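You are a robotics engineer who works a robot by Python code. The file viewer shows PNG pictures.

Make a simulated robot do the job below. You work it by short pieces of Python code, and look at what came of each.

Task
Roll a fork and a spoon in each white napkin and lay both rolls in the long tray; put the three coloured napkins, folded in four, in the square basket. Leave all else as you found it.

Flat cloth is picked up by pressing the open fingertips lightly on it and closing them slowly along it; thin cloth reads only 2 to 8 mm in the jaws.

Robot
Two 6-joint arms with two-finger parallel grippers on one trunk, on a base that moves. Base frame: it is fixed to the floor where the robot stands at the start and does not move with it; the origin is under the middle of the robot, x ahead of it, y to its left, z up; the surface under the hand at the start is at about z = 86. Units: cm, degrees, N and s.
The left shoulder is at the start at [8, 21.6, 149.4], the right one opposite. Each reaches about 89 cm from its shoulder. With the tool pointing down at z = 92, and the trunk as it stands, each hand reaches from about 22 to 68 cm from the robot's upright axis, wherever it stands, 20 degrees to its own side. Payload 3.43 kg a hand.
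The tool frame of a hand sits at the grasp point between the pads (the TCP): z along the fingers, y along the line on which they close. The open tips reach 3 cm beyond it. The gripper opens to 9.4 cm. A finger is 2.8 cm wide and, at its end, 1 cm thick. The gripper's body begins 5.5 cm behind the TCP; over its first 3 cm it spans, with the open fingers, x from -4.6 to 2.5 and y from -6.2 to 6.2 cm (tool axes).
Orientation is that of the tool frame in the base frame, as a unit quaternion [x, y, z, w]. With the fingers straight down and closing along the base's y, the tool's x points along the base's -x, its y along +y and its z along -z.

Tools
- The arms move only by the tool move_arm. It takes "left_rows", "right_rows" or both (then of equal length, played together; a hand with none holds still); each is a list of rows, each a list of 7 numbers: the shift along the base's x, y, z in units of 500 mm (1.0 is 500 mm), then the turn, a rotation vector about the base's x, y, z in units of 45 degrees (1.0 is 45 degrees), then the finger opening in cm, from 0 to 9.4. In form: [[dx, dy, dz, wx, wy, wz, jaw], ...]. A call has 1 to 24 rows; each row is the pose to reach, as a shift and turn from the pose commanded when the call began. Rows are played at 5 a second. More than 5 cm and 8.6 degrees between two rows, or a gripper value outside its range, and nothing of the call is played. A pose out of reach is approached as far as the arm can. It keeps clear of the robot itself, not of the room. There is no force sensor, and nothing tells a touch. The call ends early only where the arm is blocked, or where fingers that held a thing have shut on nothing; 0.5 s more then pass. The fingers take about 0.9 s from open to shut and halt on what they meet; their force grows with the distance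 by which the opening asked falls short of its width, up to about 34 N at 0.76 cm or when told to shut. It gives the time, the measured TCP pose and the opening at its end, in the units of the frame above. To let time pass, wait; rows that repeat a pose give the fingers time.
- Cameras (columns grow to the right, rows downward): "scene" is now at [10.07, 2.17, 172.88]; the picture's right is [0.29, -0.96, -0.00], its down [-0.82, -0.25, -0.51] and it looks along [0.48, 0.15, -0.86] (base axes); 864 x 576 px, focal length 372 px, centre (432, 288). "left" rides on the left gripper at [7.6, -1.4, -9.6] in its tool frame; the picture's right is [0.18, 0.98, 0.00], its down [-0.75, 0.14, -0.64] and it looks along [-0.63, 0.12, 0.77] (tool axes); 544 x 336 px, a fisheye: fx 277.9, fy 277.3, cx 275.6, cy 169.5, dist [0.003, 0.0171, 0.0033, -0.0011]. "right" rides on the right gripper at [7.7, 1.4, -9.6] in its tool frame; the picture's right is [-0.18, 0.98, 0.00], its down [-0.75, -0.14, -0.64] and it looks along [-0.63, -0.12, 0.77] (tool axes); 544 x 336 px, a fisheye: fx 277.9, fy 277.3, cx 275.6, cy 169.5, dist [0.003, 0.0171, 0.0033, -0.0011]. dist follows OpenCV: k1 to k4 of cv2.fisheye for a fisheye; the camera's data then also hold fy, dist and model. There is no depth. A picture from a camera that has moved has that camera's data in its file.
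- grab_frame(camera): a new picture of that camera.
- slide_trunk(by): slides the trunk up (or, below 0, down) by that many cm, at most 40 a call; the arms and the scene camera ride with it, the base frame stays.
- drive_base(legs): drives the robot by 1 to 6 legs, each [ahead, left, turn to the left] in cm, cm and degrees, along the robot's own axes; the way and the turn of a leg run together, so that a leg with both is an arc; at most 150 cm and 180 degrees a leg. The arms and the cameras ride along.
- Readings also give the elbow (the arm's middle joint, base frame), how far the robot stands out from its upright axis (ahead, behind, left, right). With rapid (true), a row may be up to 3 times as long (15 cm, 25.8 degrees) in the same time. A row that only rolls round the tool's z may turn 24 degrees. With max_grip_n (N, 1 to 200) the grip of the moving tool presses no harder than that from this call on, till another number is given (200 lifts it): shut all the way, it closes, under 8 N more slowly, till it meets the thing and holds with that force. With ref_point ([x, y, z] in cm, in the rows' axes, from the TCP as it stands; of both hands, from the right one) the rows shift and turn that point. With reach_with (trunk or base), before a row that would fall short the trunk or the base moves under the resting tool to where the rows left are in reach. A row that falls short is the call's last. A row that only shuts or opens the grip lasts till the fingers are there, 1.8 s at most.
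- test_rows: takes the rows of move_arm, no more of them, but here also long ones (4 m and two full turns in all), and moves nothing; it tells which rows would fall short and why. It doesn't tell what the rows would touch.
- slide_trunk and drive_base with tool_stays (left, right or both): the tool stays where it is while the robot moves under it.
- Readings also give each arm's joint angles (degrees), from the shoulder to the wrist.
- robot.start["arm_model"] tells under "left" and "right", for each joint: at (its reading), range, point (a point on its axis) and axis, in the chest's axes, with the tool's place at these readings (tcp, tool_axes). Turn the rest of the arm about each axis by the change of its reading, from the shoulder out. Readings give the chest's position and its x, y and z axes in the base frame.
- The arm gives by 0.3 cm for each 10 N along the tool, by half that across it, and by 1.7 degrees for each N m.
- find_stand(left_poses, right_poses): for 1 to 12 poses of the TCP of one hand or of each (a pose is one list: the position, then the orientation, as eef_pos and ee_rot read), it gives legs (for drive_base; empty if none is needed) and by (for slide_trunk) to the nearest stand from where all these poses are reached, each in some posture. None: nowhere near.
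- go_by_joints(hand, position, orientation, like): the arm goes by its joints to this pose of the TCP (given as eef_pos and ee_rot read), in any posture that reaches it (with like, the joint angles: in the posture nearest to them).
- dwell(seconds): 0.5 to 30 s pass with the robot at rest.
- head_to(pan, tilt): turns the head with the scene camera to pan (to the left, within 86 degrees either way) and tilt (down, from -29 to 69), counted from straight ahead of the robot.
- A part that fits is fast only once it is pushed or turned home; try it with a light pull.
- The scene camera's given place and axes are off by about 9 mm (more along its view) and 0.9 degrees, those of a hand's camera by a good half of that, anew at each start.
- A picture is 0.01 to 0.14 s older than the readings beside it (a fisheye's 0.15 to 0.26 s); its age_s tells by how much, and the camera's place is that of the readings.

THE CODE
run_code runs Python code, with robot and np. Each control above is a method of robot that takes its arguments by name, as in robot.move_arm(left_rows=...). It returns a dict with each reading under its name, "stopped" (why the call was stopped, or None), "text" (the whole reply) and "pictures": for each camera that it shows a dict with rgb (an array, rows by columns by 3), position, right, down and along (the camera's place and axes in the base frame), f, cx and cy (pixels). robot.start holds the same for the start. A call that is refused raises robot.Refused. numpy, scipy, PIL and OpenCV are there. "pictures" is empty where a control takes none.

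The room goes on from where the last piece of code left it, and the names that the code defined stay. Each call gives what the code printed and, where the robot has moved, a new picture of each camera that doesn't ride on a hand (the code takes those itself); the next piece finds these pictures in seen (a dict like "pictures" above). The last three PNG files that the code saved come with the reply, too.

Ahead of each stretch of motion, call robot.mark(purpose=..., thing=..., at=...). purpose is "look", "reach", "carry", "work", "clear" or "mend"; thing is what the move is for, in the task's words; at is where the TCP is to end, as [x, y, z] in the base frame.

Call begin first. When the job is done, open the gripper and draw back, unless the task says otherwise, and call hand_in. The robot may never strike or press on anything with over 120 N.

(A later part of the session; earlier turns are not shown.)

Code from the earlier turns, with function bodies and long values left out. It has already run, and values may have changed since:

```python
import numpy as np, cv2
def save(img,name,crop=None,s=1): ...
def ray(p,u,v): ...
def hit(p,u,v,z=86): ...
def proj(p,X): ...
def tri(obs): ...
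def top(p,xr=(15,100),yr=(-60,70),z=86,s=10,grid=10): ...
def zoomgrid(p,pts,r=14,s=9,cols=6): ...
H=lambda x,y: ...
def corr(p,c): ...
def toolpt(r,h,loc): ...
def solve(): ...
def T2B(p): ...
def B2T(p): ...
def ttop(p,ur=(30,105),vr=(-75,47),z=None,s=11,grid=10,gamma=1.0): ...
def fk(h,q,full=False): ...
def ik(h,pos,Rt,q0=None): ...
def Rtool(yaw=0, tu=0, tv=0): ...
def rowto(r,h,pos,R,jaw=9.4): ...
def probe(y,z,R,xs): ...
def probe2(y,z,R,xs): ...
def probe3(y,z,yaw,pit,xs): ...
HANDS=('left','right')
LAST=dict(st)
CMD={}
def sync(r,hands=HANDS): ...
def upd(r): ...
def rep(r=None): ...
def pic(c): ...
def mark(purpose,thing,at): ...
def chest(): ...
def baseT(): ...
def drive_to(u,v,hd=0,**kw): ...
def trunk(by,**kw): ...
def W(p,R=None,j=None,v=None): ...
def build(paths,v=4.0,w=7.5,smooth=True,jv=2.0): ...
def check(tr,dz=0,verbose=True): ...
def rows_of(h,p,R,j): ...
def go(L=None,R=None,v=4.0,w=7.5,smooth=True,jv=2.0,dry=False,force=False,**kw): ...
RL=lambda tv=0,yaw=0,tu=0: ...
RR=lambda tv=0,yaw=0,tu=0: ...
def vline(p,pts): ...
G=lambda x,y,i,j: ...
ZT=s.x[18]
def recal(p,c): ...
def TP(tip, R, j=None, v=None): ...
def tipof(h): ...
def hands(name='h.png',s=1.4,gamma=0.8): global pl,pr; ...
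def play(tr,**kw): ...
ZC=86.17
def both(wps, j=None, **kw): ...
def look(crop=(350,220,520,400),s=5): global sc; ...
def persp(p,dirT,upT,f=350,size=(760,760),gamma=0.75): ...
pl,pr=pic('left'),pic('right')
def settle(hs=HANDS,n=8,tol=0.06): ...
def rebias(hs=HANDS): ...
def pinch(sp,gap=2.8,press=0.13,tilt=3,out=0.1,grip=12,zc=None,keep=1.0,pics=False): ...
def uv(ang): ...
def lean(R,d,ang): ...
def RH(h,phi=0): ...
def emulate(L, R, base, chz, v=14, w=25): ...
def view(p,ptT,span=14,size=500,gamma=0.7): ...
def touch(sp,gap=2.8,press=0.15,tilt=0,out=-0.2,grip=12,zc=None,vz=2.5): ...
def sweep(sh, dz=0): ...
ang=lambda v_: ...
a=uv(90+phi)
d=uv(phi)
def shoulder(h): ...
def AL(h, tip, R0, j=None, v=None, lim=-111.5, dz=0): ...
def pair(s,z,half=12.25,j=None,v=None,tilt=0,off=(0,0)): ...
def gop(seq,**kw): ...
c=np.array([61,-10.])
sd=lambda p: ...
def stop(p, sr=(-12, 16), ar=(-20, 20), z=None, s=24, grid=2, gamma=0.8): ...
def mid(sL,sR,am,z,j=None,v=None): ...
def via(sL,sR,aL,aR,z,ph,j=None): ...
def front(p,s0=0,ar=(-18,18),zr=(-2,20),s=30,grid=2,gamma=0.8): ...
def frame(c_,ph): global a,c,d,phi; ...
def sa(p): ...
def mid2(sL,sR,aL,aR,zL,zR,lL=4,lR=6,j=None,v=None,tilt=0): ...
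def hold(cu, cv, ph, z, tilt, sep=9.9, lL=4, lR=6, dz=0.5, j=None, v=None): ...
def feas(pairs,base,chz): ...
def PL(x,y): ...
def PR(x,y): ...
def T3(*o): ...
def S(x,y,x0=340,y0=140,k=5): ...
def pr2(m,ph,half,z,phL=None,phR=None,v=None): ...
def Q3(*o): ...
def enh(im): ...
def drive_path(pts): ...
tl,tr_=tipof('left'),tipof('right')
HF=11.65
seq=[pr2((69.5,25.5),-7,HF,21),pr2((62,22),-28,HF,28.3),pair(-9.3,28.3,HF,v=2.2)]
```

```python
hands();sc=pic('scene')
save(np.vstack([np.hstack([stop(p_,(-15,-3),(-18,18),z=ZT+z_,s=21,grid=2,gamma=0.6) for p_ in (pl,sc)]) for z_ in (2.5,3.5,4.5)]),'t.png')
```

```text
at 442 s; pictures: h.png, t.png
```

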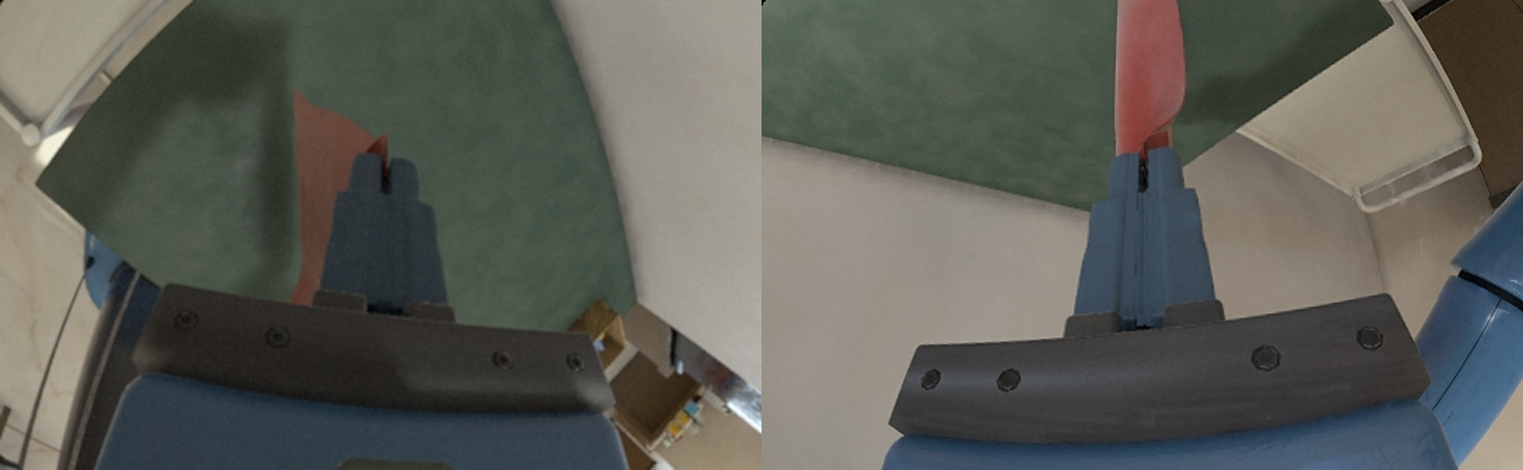

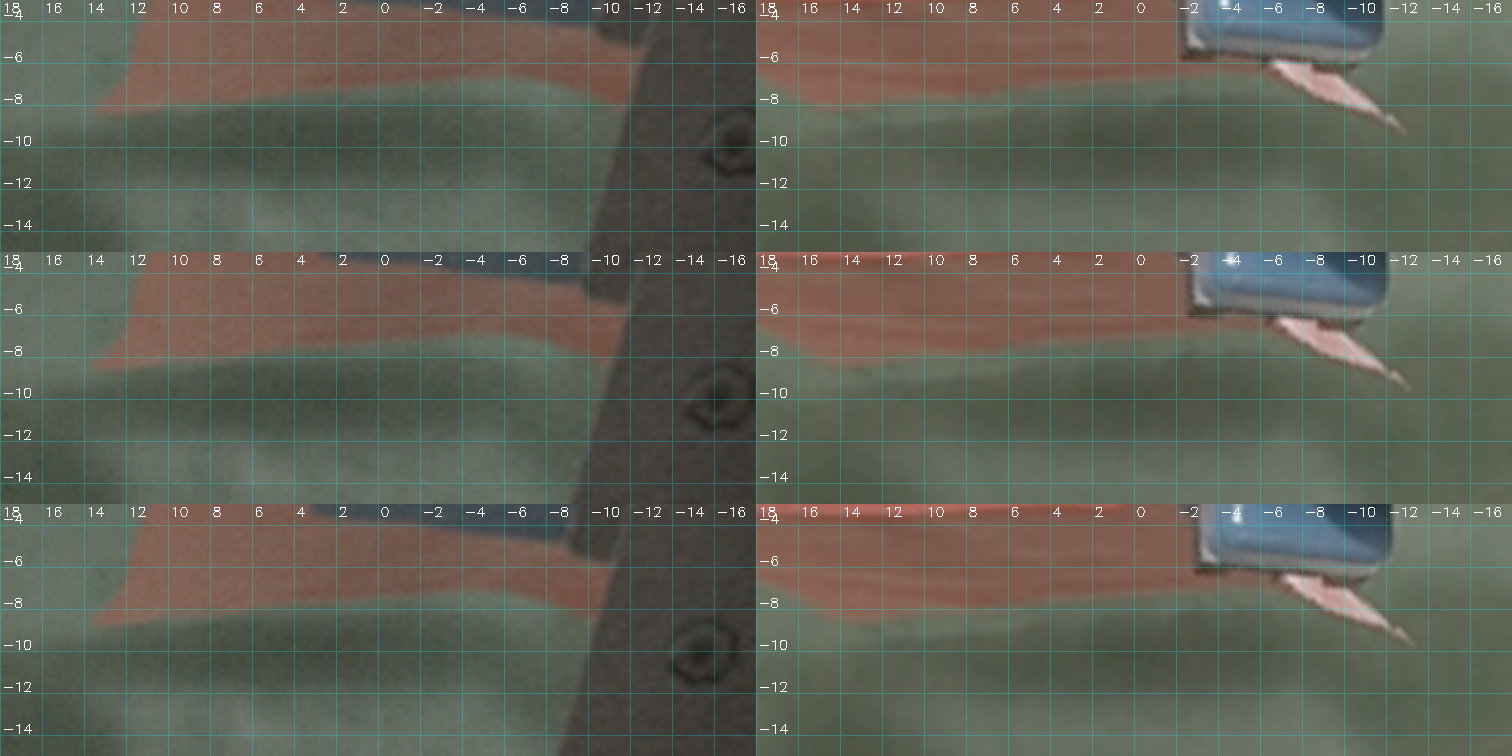

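```python
mark('work','red napkin',[*(c+HF*a-0.5*d),ZT+3.5])
gop([pair(-9.5,25.8,HF,v=1.2)],smooth=False)
seq=[pair(-6.6,24.7,HF,v=2.8),pair(-1.0,23.4,HF,v=2.8),pair(2.8,20.2,HF,v=2.4),pair(6.4,16.3,HF,v=2.4),pair(9.6,12.5,HF,v=2)]
gop(seq)
rep()
look((330,170,580,400),4)
save(np.hstack([stop(pl,(-8,14),(-4,16),s=36,grid=2,gamma=0.6),stop(pr,(-8,14),(-16,4),s=36,grid=2,gamma=0.6)]),'t.png')
```

```text
left pos [ 74.87  14.   101.39] err [ 0.04 -0.05 -0.01] rot err [ 0.  -0.5 -0.1] jaw 0.21 q [-17.7, 43.4, 0.0, 44.8, -0.2, -87.8, -117.1] elbow z 126.6
right pos [ 58.48  -2.45 101.41] err [ 0.13 -0.02  0.01] rot err [-0.2  0.3 -0.2] jaw 0.18 q [-12.1, 10.2, 0.0, 98.3, -0.1, -108.9, -33.2] elbow z 115.4
t 446.9 base [10.4 10.9] -0.2 chest [ 10.3  10.8 150.4] stopped None
at 447 s; pictures: scene, h.png, s.png, t.png
```

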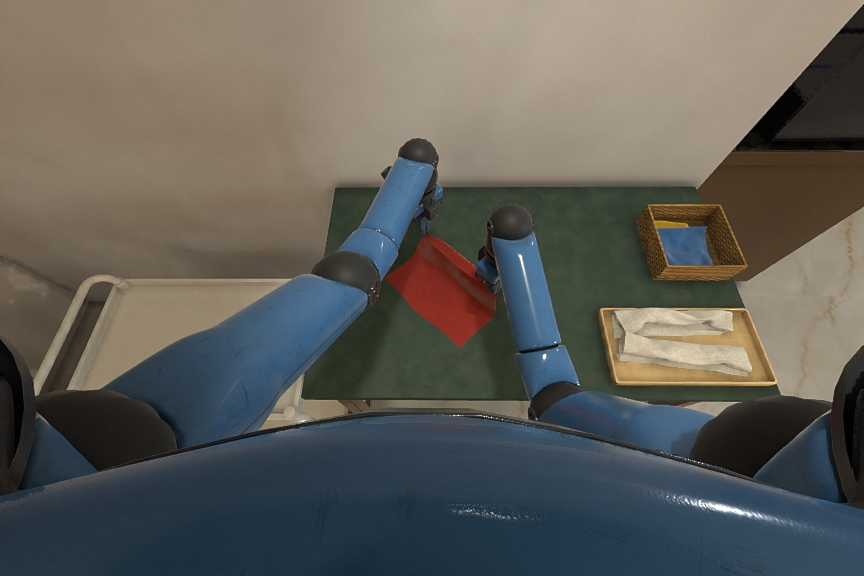

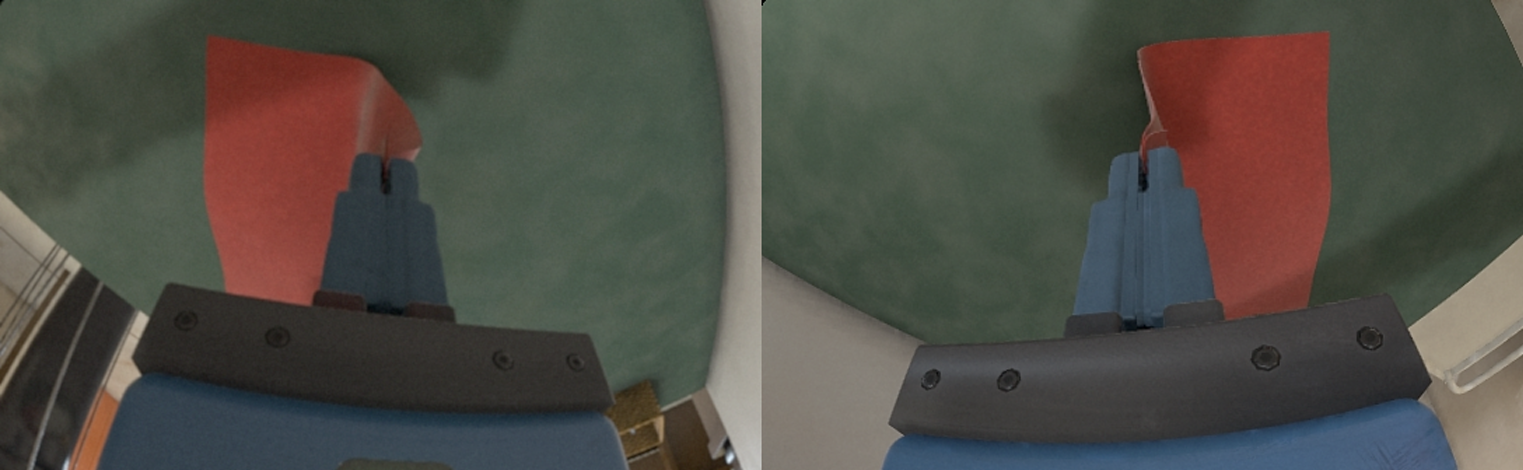

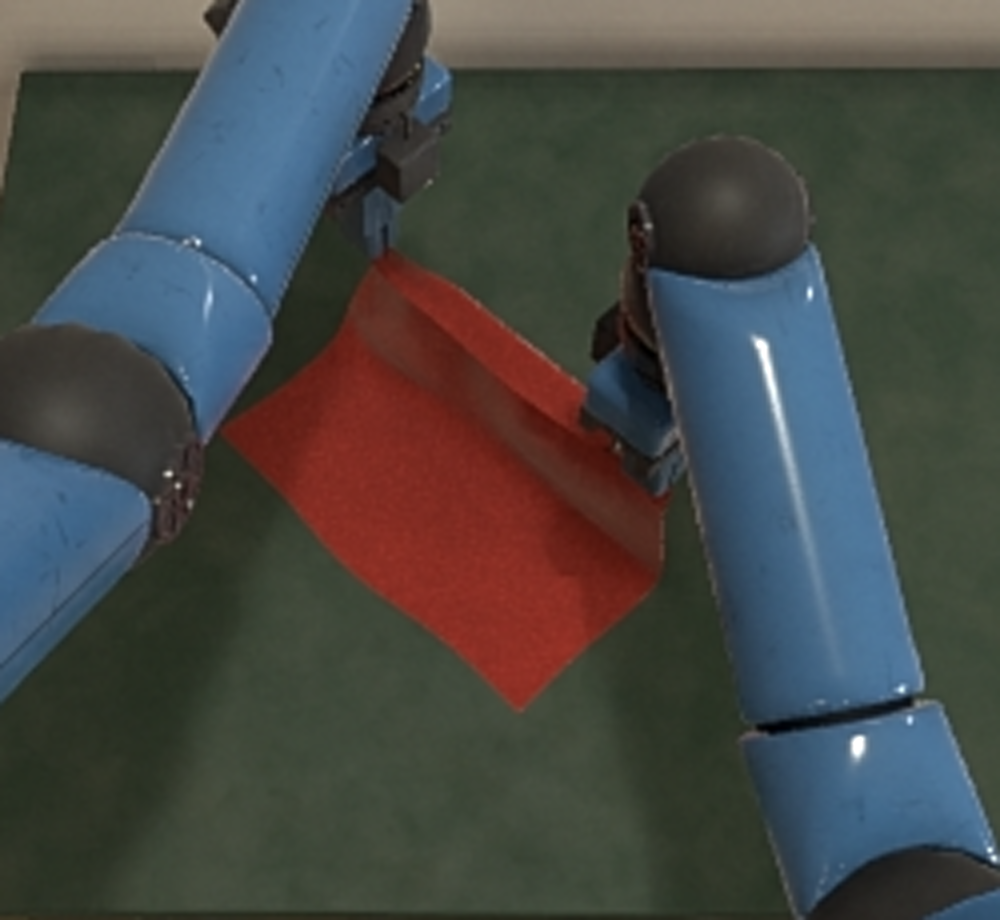

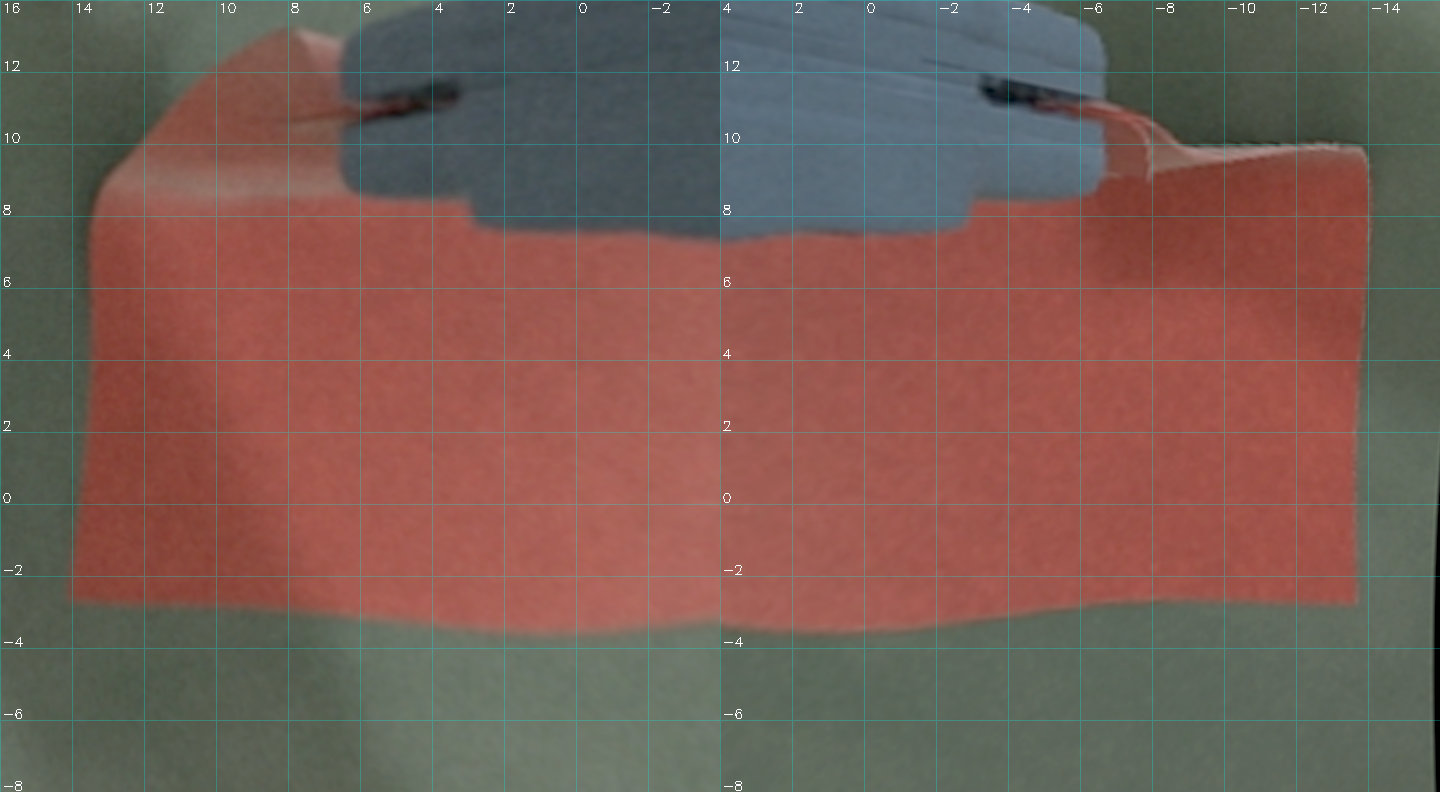

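```python
seq=[pair(10.6,10.5,HF,v=1.6),pair(7.6,9.3,HF,v=2.2),pair(3.9,7.0,HF,v=2.2,tilt=-3),pair(1.2,4.4,HF,v=2,tilt=-6),pair(0.7,2.7,HF,v=1.2,tilt=-6),pair(1.25,0.6,HF,v=0.8,tilt=-6)]
gop(seq)
rep()
look((330,190,560,400),4.3)
save(np.hstack([stop(pl,(-6,14),(-4,16),s=36,grid=1,gamma=0.6),stop(pr,(-6,14),(-16,4),s=36,grid=1,gamma=0.6)]),'t.png')
```

```text
left pos [69.15 19.71 89.62] err [ 0.   -0.03  0.13] rot err [-0.1 -0.2 -0.2] jaw 0.24 q [-14.8, 39.0, 0.0, 30.5, -3.1, -74.5, -119.1] elbow z 124.6
right pos [52.73  3.21 89.58] err [ 0.06 -0.04  0.09] rot err [-0. -0. -0.] jaw 0.18 q [-19.4, 4.7, 0.0, 83.6, 5.4, -91.0, -26.0] elbow z 114.6
t 449.7 base [10.4 10.9] -0.2 chest [ 10.2  10.8 150.4] stopped None
at 450 s; pictures: scene, h.png, s.png, t.png
```

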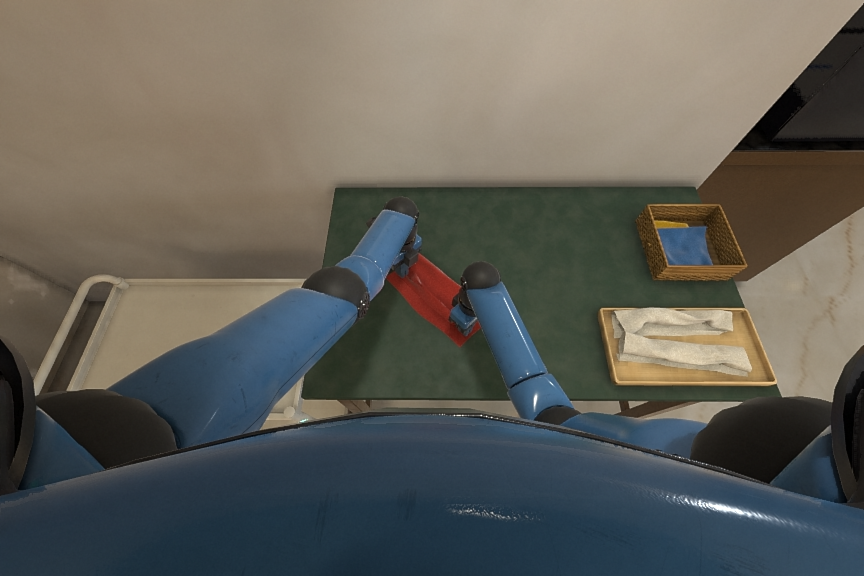

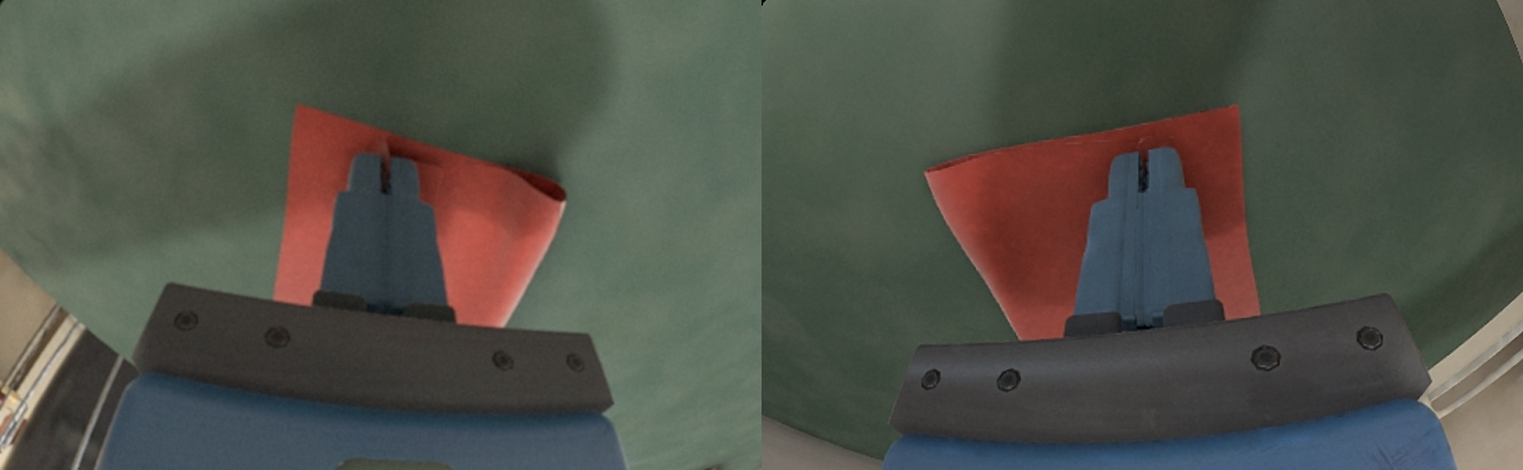

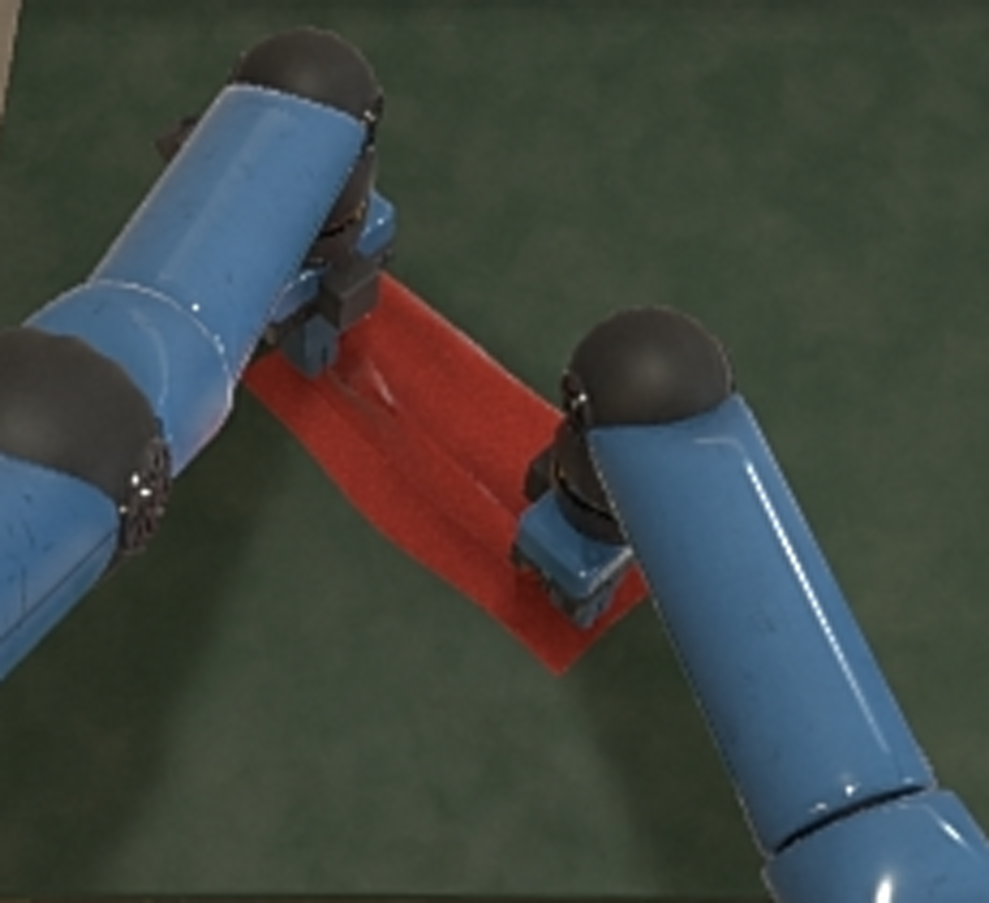

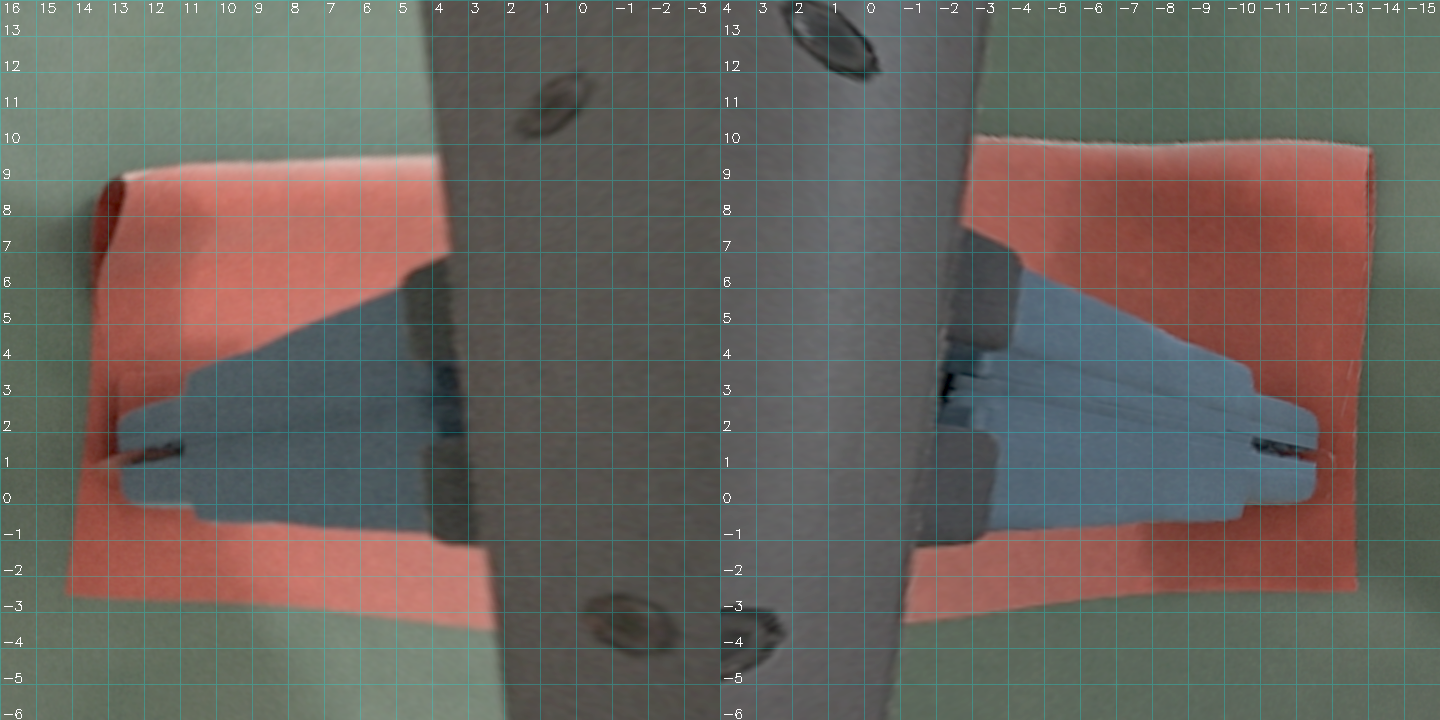

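```python
def enh(im,k=4):
    im=im.astype(float);m=cv2.GaussianBlur(im,(0,0),45);return np.clip(0.5*im+64+(cv2.GaussianBlur(im,(0,0),1.8)-m)*k,0,255)
save(np.hstack([enh(view(pl,[*(c+13*a+2.5*d),ZT+0.5],span=9,size=750,gamma=0.6)),enh(view(pr,[*(c-13*a+2.5*d),ZT+0.5],span=9,size=750,gamma=0.6))]),'v.png')
save(enh(stop(sc,(-6,14),(-16,16),s=42,grid=50,gamma=0.6)),'t.png')
```

```text
at 450 s; pictures: v.png, t.png
```

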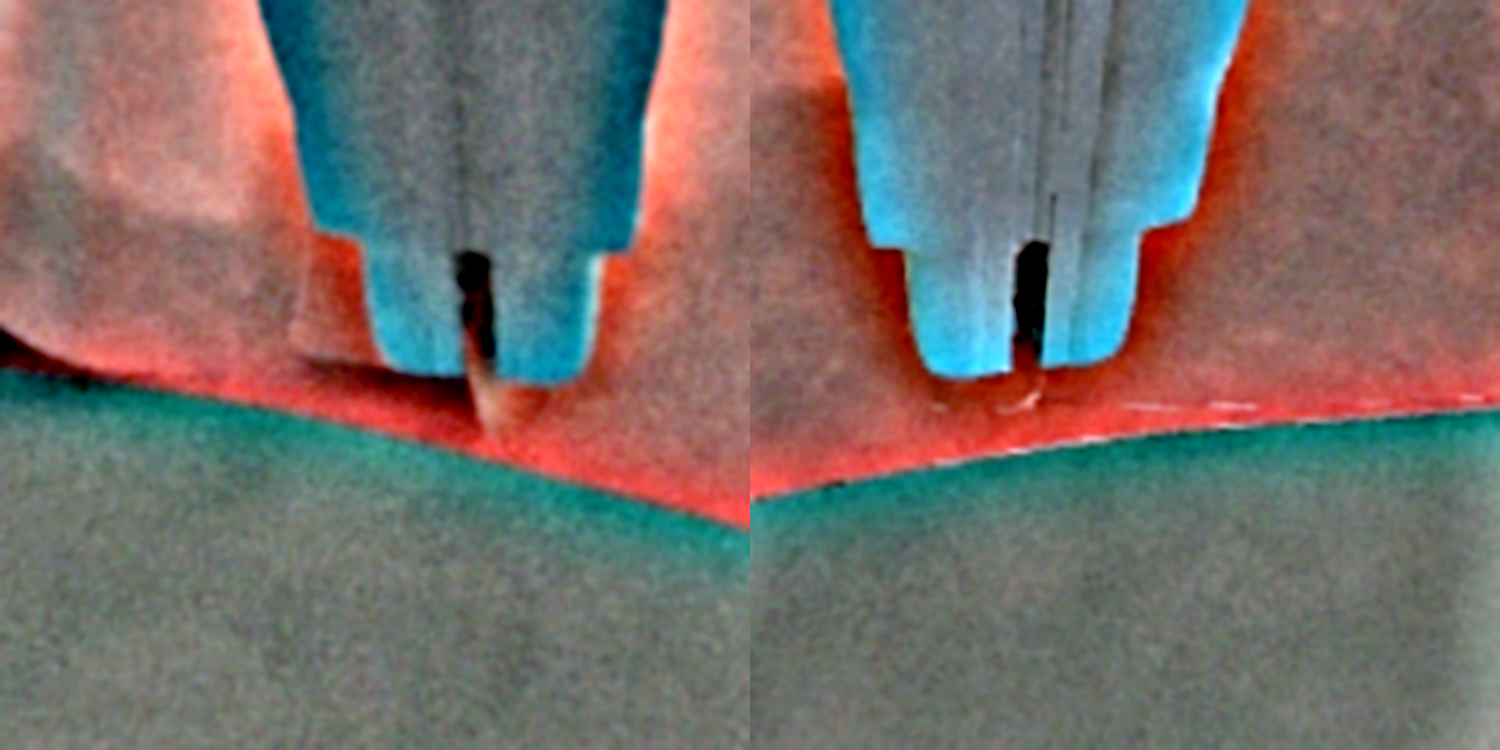

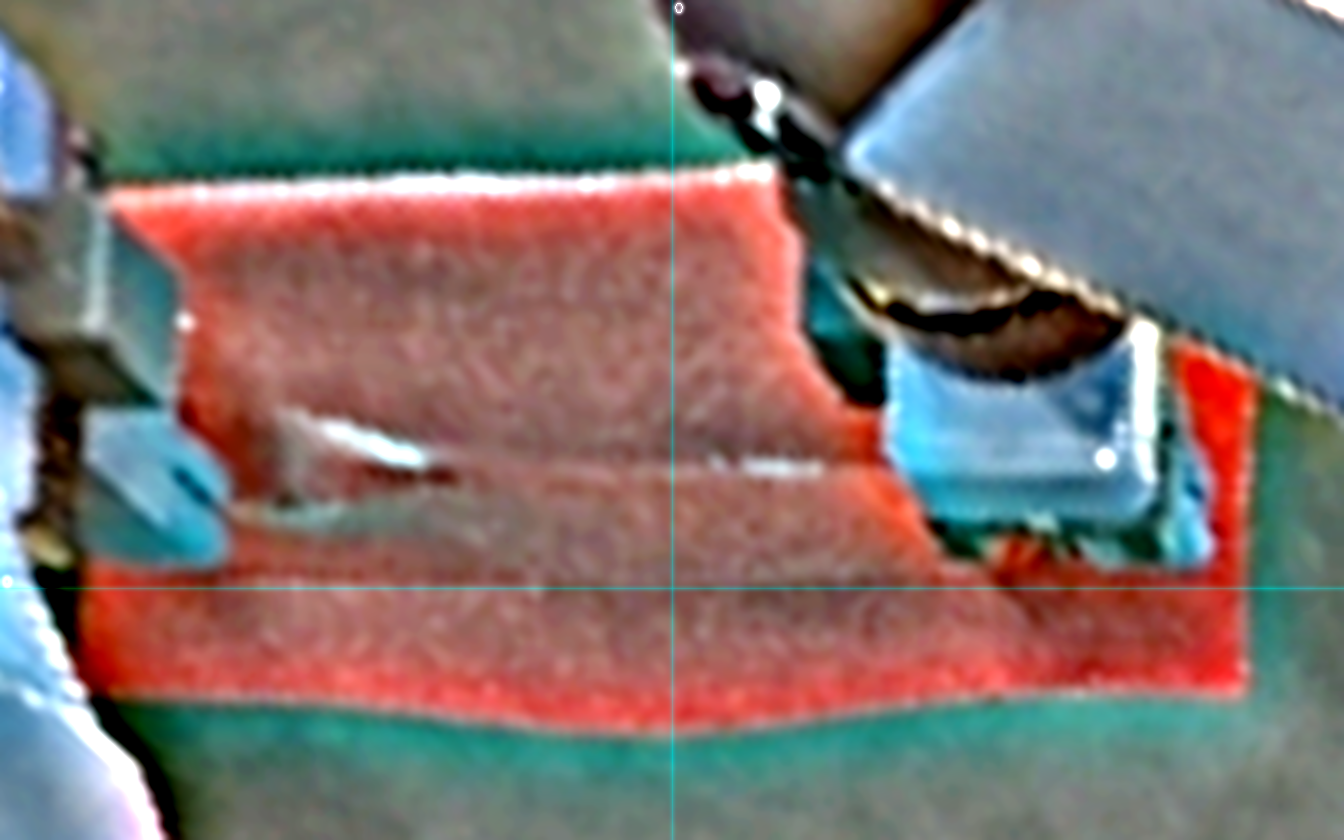

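```python
mark('mend','red napkin',[*(c+HF*a+1.4*d),ZT+3.6])
seq=[pair(3,4.5,HF,v=2.2,tilt=-3),pair(7.5,8.8,HF,v=2.6),pair(12.2,10.3,HF,v=2.2)]
gop(seq)
hands('h0.png');s0_=np.hstack([stop(pl,(-6,16),(-4,16),s=30,grid=1,gamma=0.6),stop(pr,(-6,16),(-16,4),s=30,grid=1,gamma=0.6)]);save(s0_,'t0.png')
seq=[pair(10.8,8.7,HF,v=1.8),pair(8,6.5,HF,v=2),pair(4.6,3.6,HF,v=2,tilt=-3),pair(2.2,1.6,HF,v=1.4,tilt=-6),pair(1.45,0.6,HF,v=0.7,tilt=-6)]
gop(seq)
rep()
look((330,190,560,400),4.3)
save(np.hstack([stop(pl,(-6,14),(-4,16),s=36,grid=1,gamma=0.6),stop(pr,(-6,14),(-16,4),s=36,grid=1,gamma=0.6)]),'t.png')
```

```text
left pos [69.21 19.66 89.48] err [-0.08  0.07 -0.01] rot err [-0.3 -0.5 -0.1] jaw 0.21 q [-14.8, 39.0, 0.0, 30.4, -3.0, -74.2, -119.0] elbow z 124.6
right pos [52.77  3.15 89.59] err [-0.04  0.03  0.1 ] rot err [0.2 0.1 0.1] jaw 0.18 q [-19.2, 4.7, 0.0, 83.7, 5.6, -91.1, -26.3] elbow z 114.6
t 454.8 base [10.4 10.9] -0.2 chest [ 10.2  10.8 150.4] stopped None
at 455 s; pictures: scene, h.png, s.png, t.png
```

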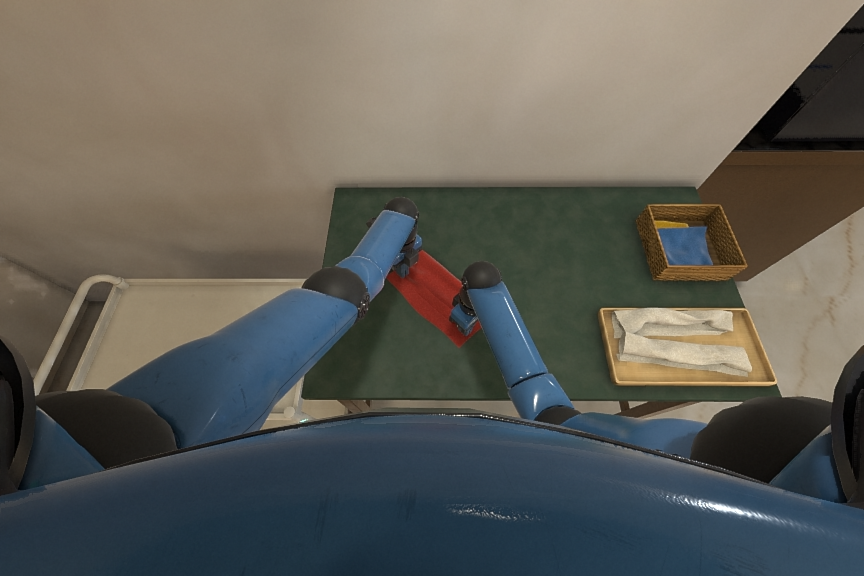

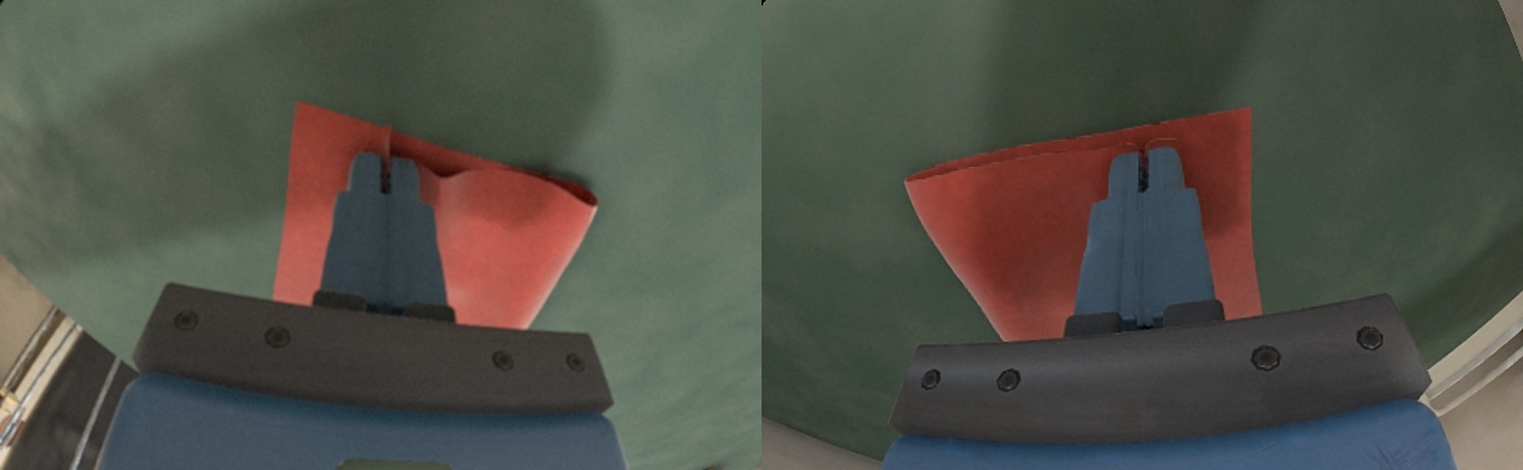

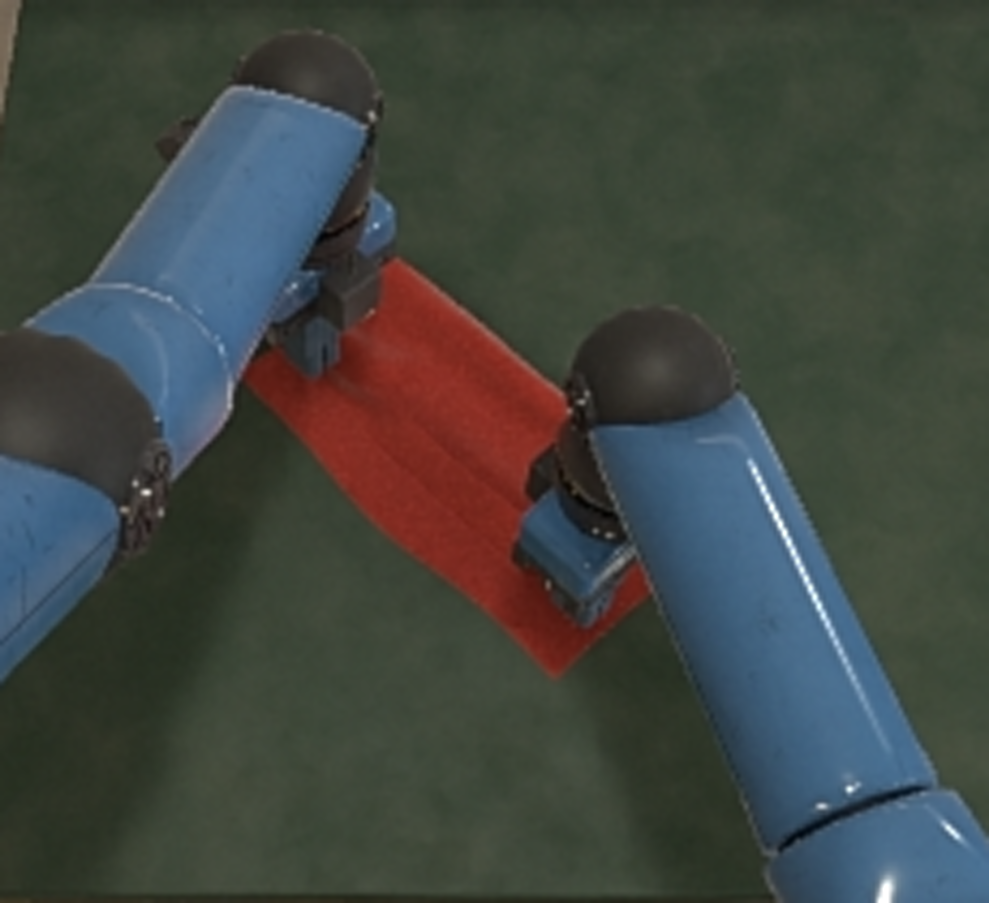

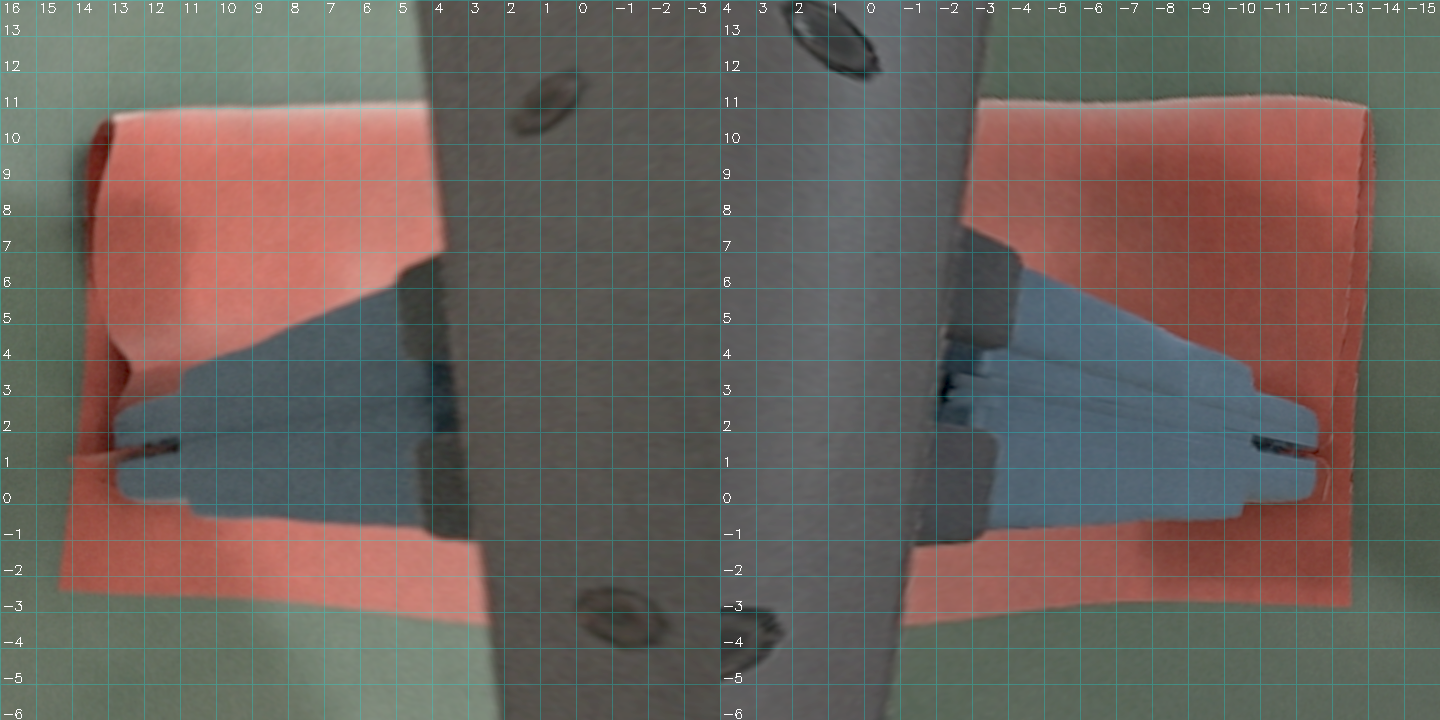

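```python
mark('clear','red napkin',[*(c-2.5*d),ZT+7.5])
seq=[pair(0.1,0.7,HF,v=0.45,tilt=-6,j=3.0),pair(-0.4,3.8,HF,v=1.5,tilt=-3,j=3.4)]
gop(seq,max_grip_n=200)
hands('h0.png')
frame(c+0.2*a,-45)
mark('reach','red napkin',[*(c-2.2*d),ZC+3])
seq=[via(-2.5,6.0,9.5,-9.0,ZT+6.5,-25,4.0),via(-3.0,9.6,5.0,-4.5,ZT+6.5,12,4.2),mid(-2.6,10.0,0,ZT+4.5,4.2)]
gop(seq)
rep()
look((330,190,560,400),4.3)
save(np.hstack([stop(pl,(-6,14),(-16,16),s=24,grid=1,gamma=0.6),stop(pr,(-6,14),(-16,16),s=24,grid=1,gamma=0.6)]),'t.png')
```

```text
left pos [58.04 14.61 93.41] err [-0.06  0.03  0.01] rot err [ 0.3  0.1 -0.2] jaw 4.11 q [-23.9, 12.8, 0.0, 80.3, -0.2, -93.4, -21.0] elbow z 115.9
right pos [67.02  5.76 93.45] err [0.   0.09 0.05] rot err [-0.3  0.  -0.1] jaw 4.02 q [-19.1, 28.1, 0.0, 57.4, -0.3, -85.6, -116.1] elbow z 120.2
t 459.8 base [10.4 10.9] -0.2 chest [ 10.2  10.8 150.4] stopped None
at 460 s; pictures: scene, h.png, s.png, t.png
```

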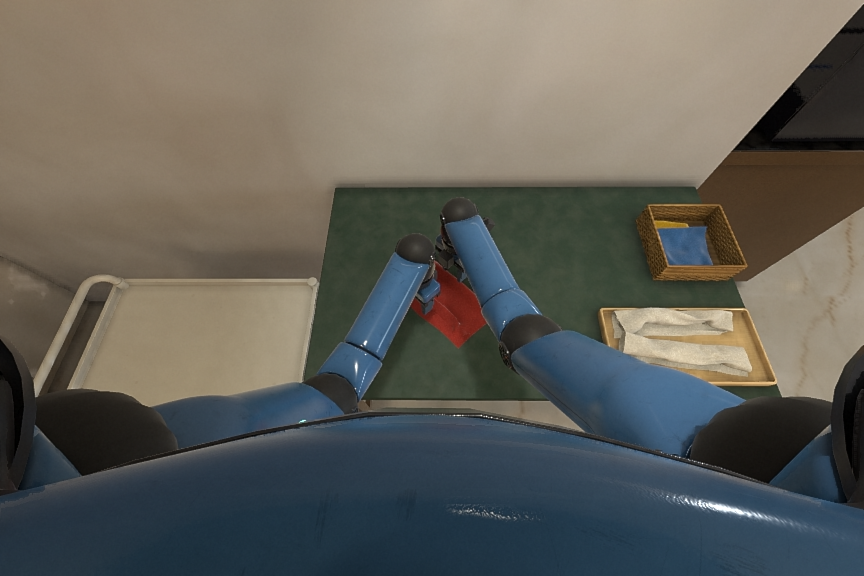

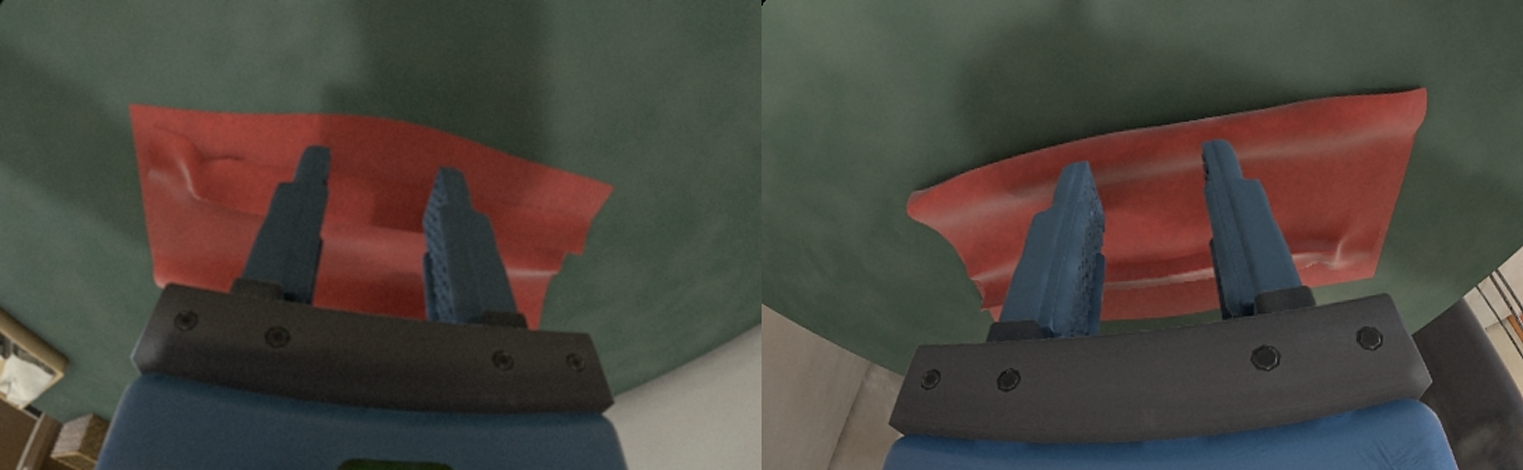

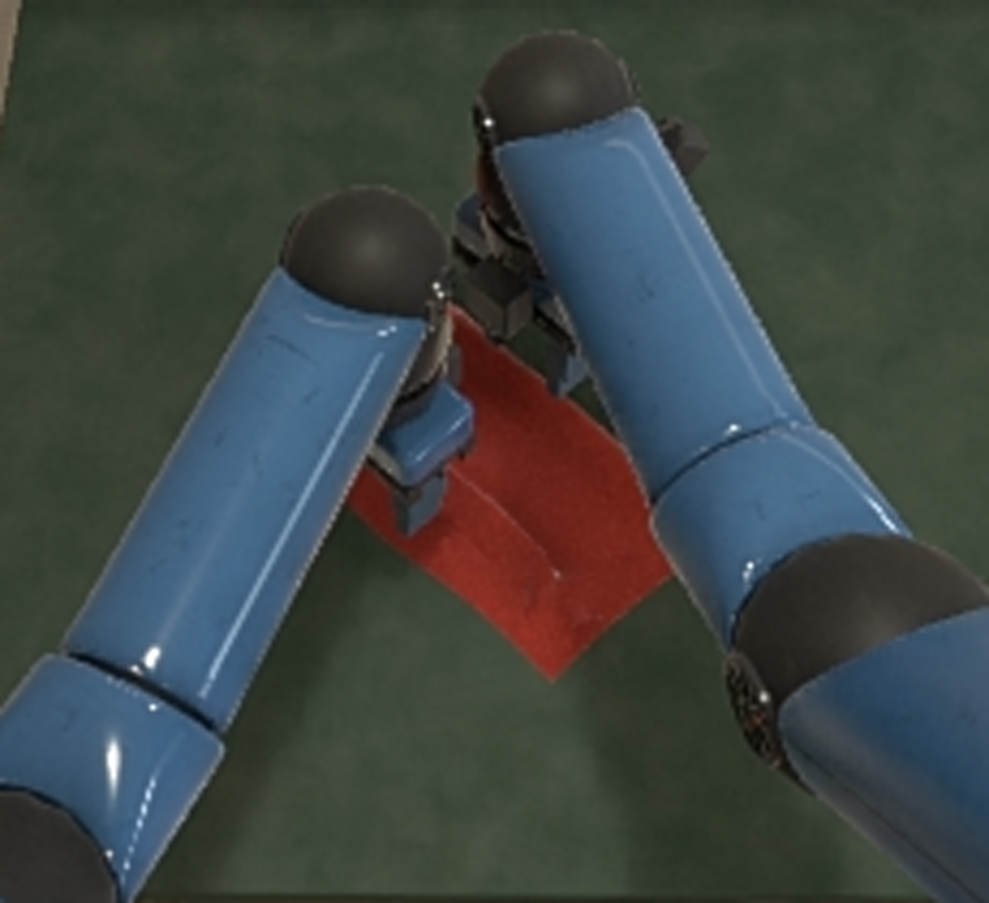

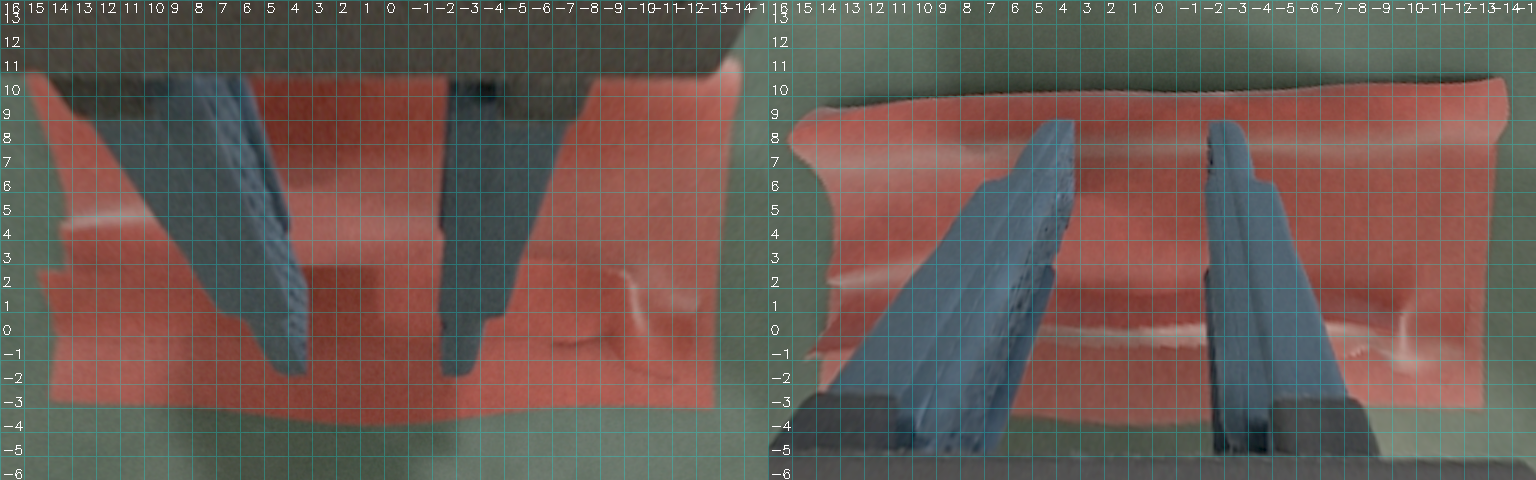

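```python
am=0.1
gop([mid2(-0.4,10.2,am,am,2.6,2.6,2.2,1.0,j=4.2,v=2.5),mid2(-0.4,10.2,am,am,0.07,0.19,2.2,1.0,j=4.2,v=0.8)],max_grip_n=18)
rep();hands('h0.png')
if max(abs(LAST[h+'_opening']-4.2) for h in HANDS)<0.35:
    sweep({'left':0*d,'right':0*d})
    hands()
    save(stop(pl,(-6,11),(-16,16),s=45,grid=1,gamma=0.6),'t.png')
```

```text
left pos [59.64 13.18 89.16] err [-0.01 -0.    0.19] rot err [ 0.2  0.1 -0.2] jaw 4.11 q [-24.3, 16.2, 0.0, 67.8, 0.7, -82.1, -20.6] elbow z 116.7
right pos [67.23  5.66 89.24] err [-0.03  0.1   0.15] rot err [-0.5 -0.2 -0.1] jaw 4.02 q [-18.7, 31.8, 0.0, 43.1, 0.4, -75.4, -116.6] elbow z 121.6
t 461.1 base [10.4 10.9] -0.2 chest [ 10.2  10.8 150.4] stopped None
[0.33, 0.18] 
left pos [59.59 13.18 89.16] err [-0.06  0.    0.19] rot err [ 0.4 -0.  -0.2] jaw 0.33 q [-24.4, 16.2, 0.0, 67.9, 0.5, -82.1, -20.5] elbow z 116.6
right pos [67.23  5.62 89.24] err [-0.04  0.06  0.15] rot err [-0.  -0.  -0.2] jaw 0.18 q [-18.4, 31.9, 0.0, 43.0, 0.9, -75.3, -116.9] elbow z 121.6
t 467.4 base [10.4 10.9] -0.2 chest [ 10.2  10.9 150.4] stopped None
at 467 s; pictures: scene, h0.png, h.png, t.png
```

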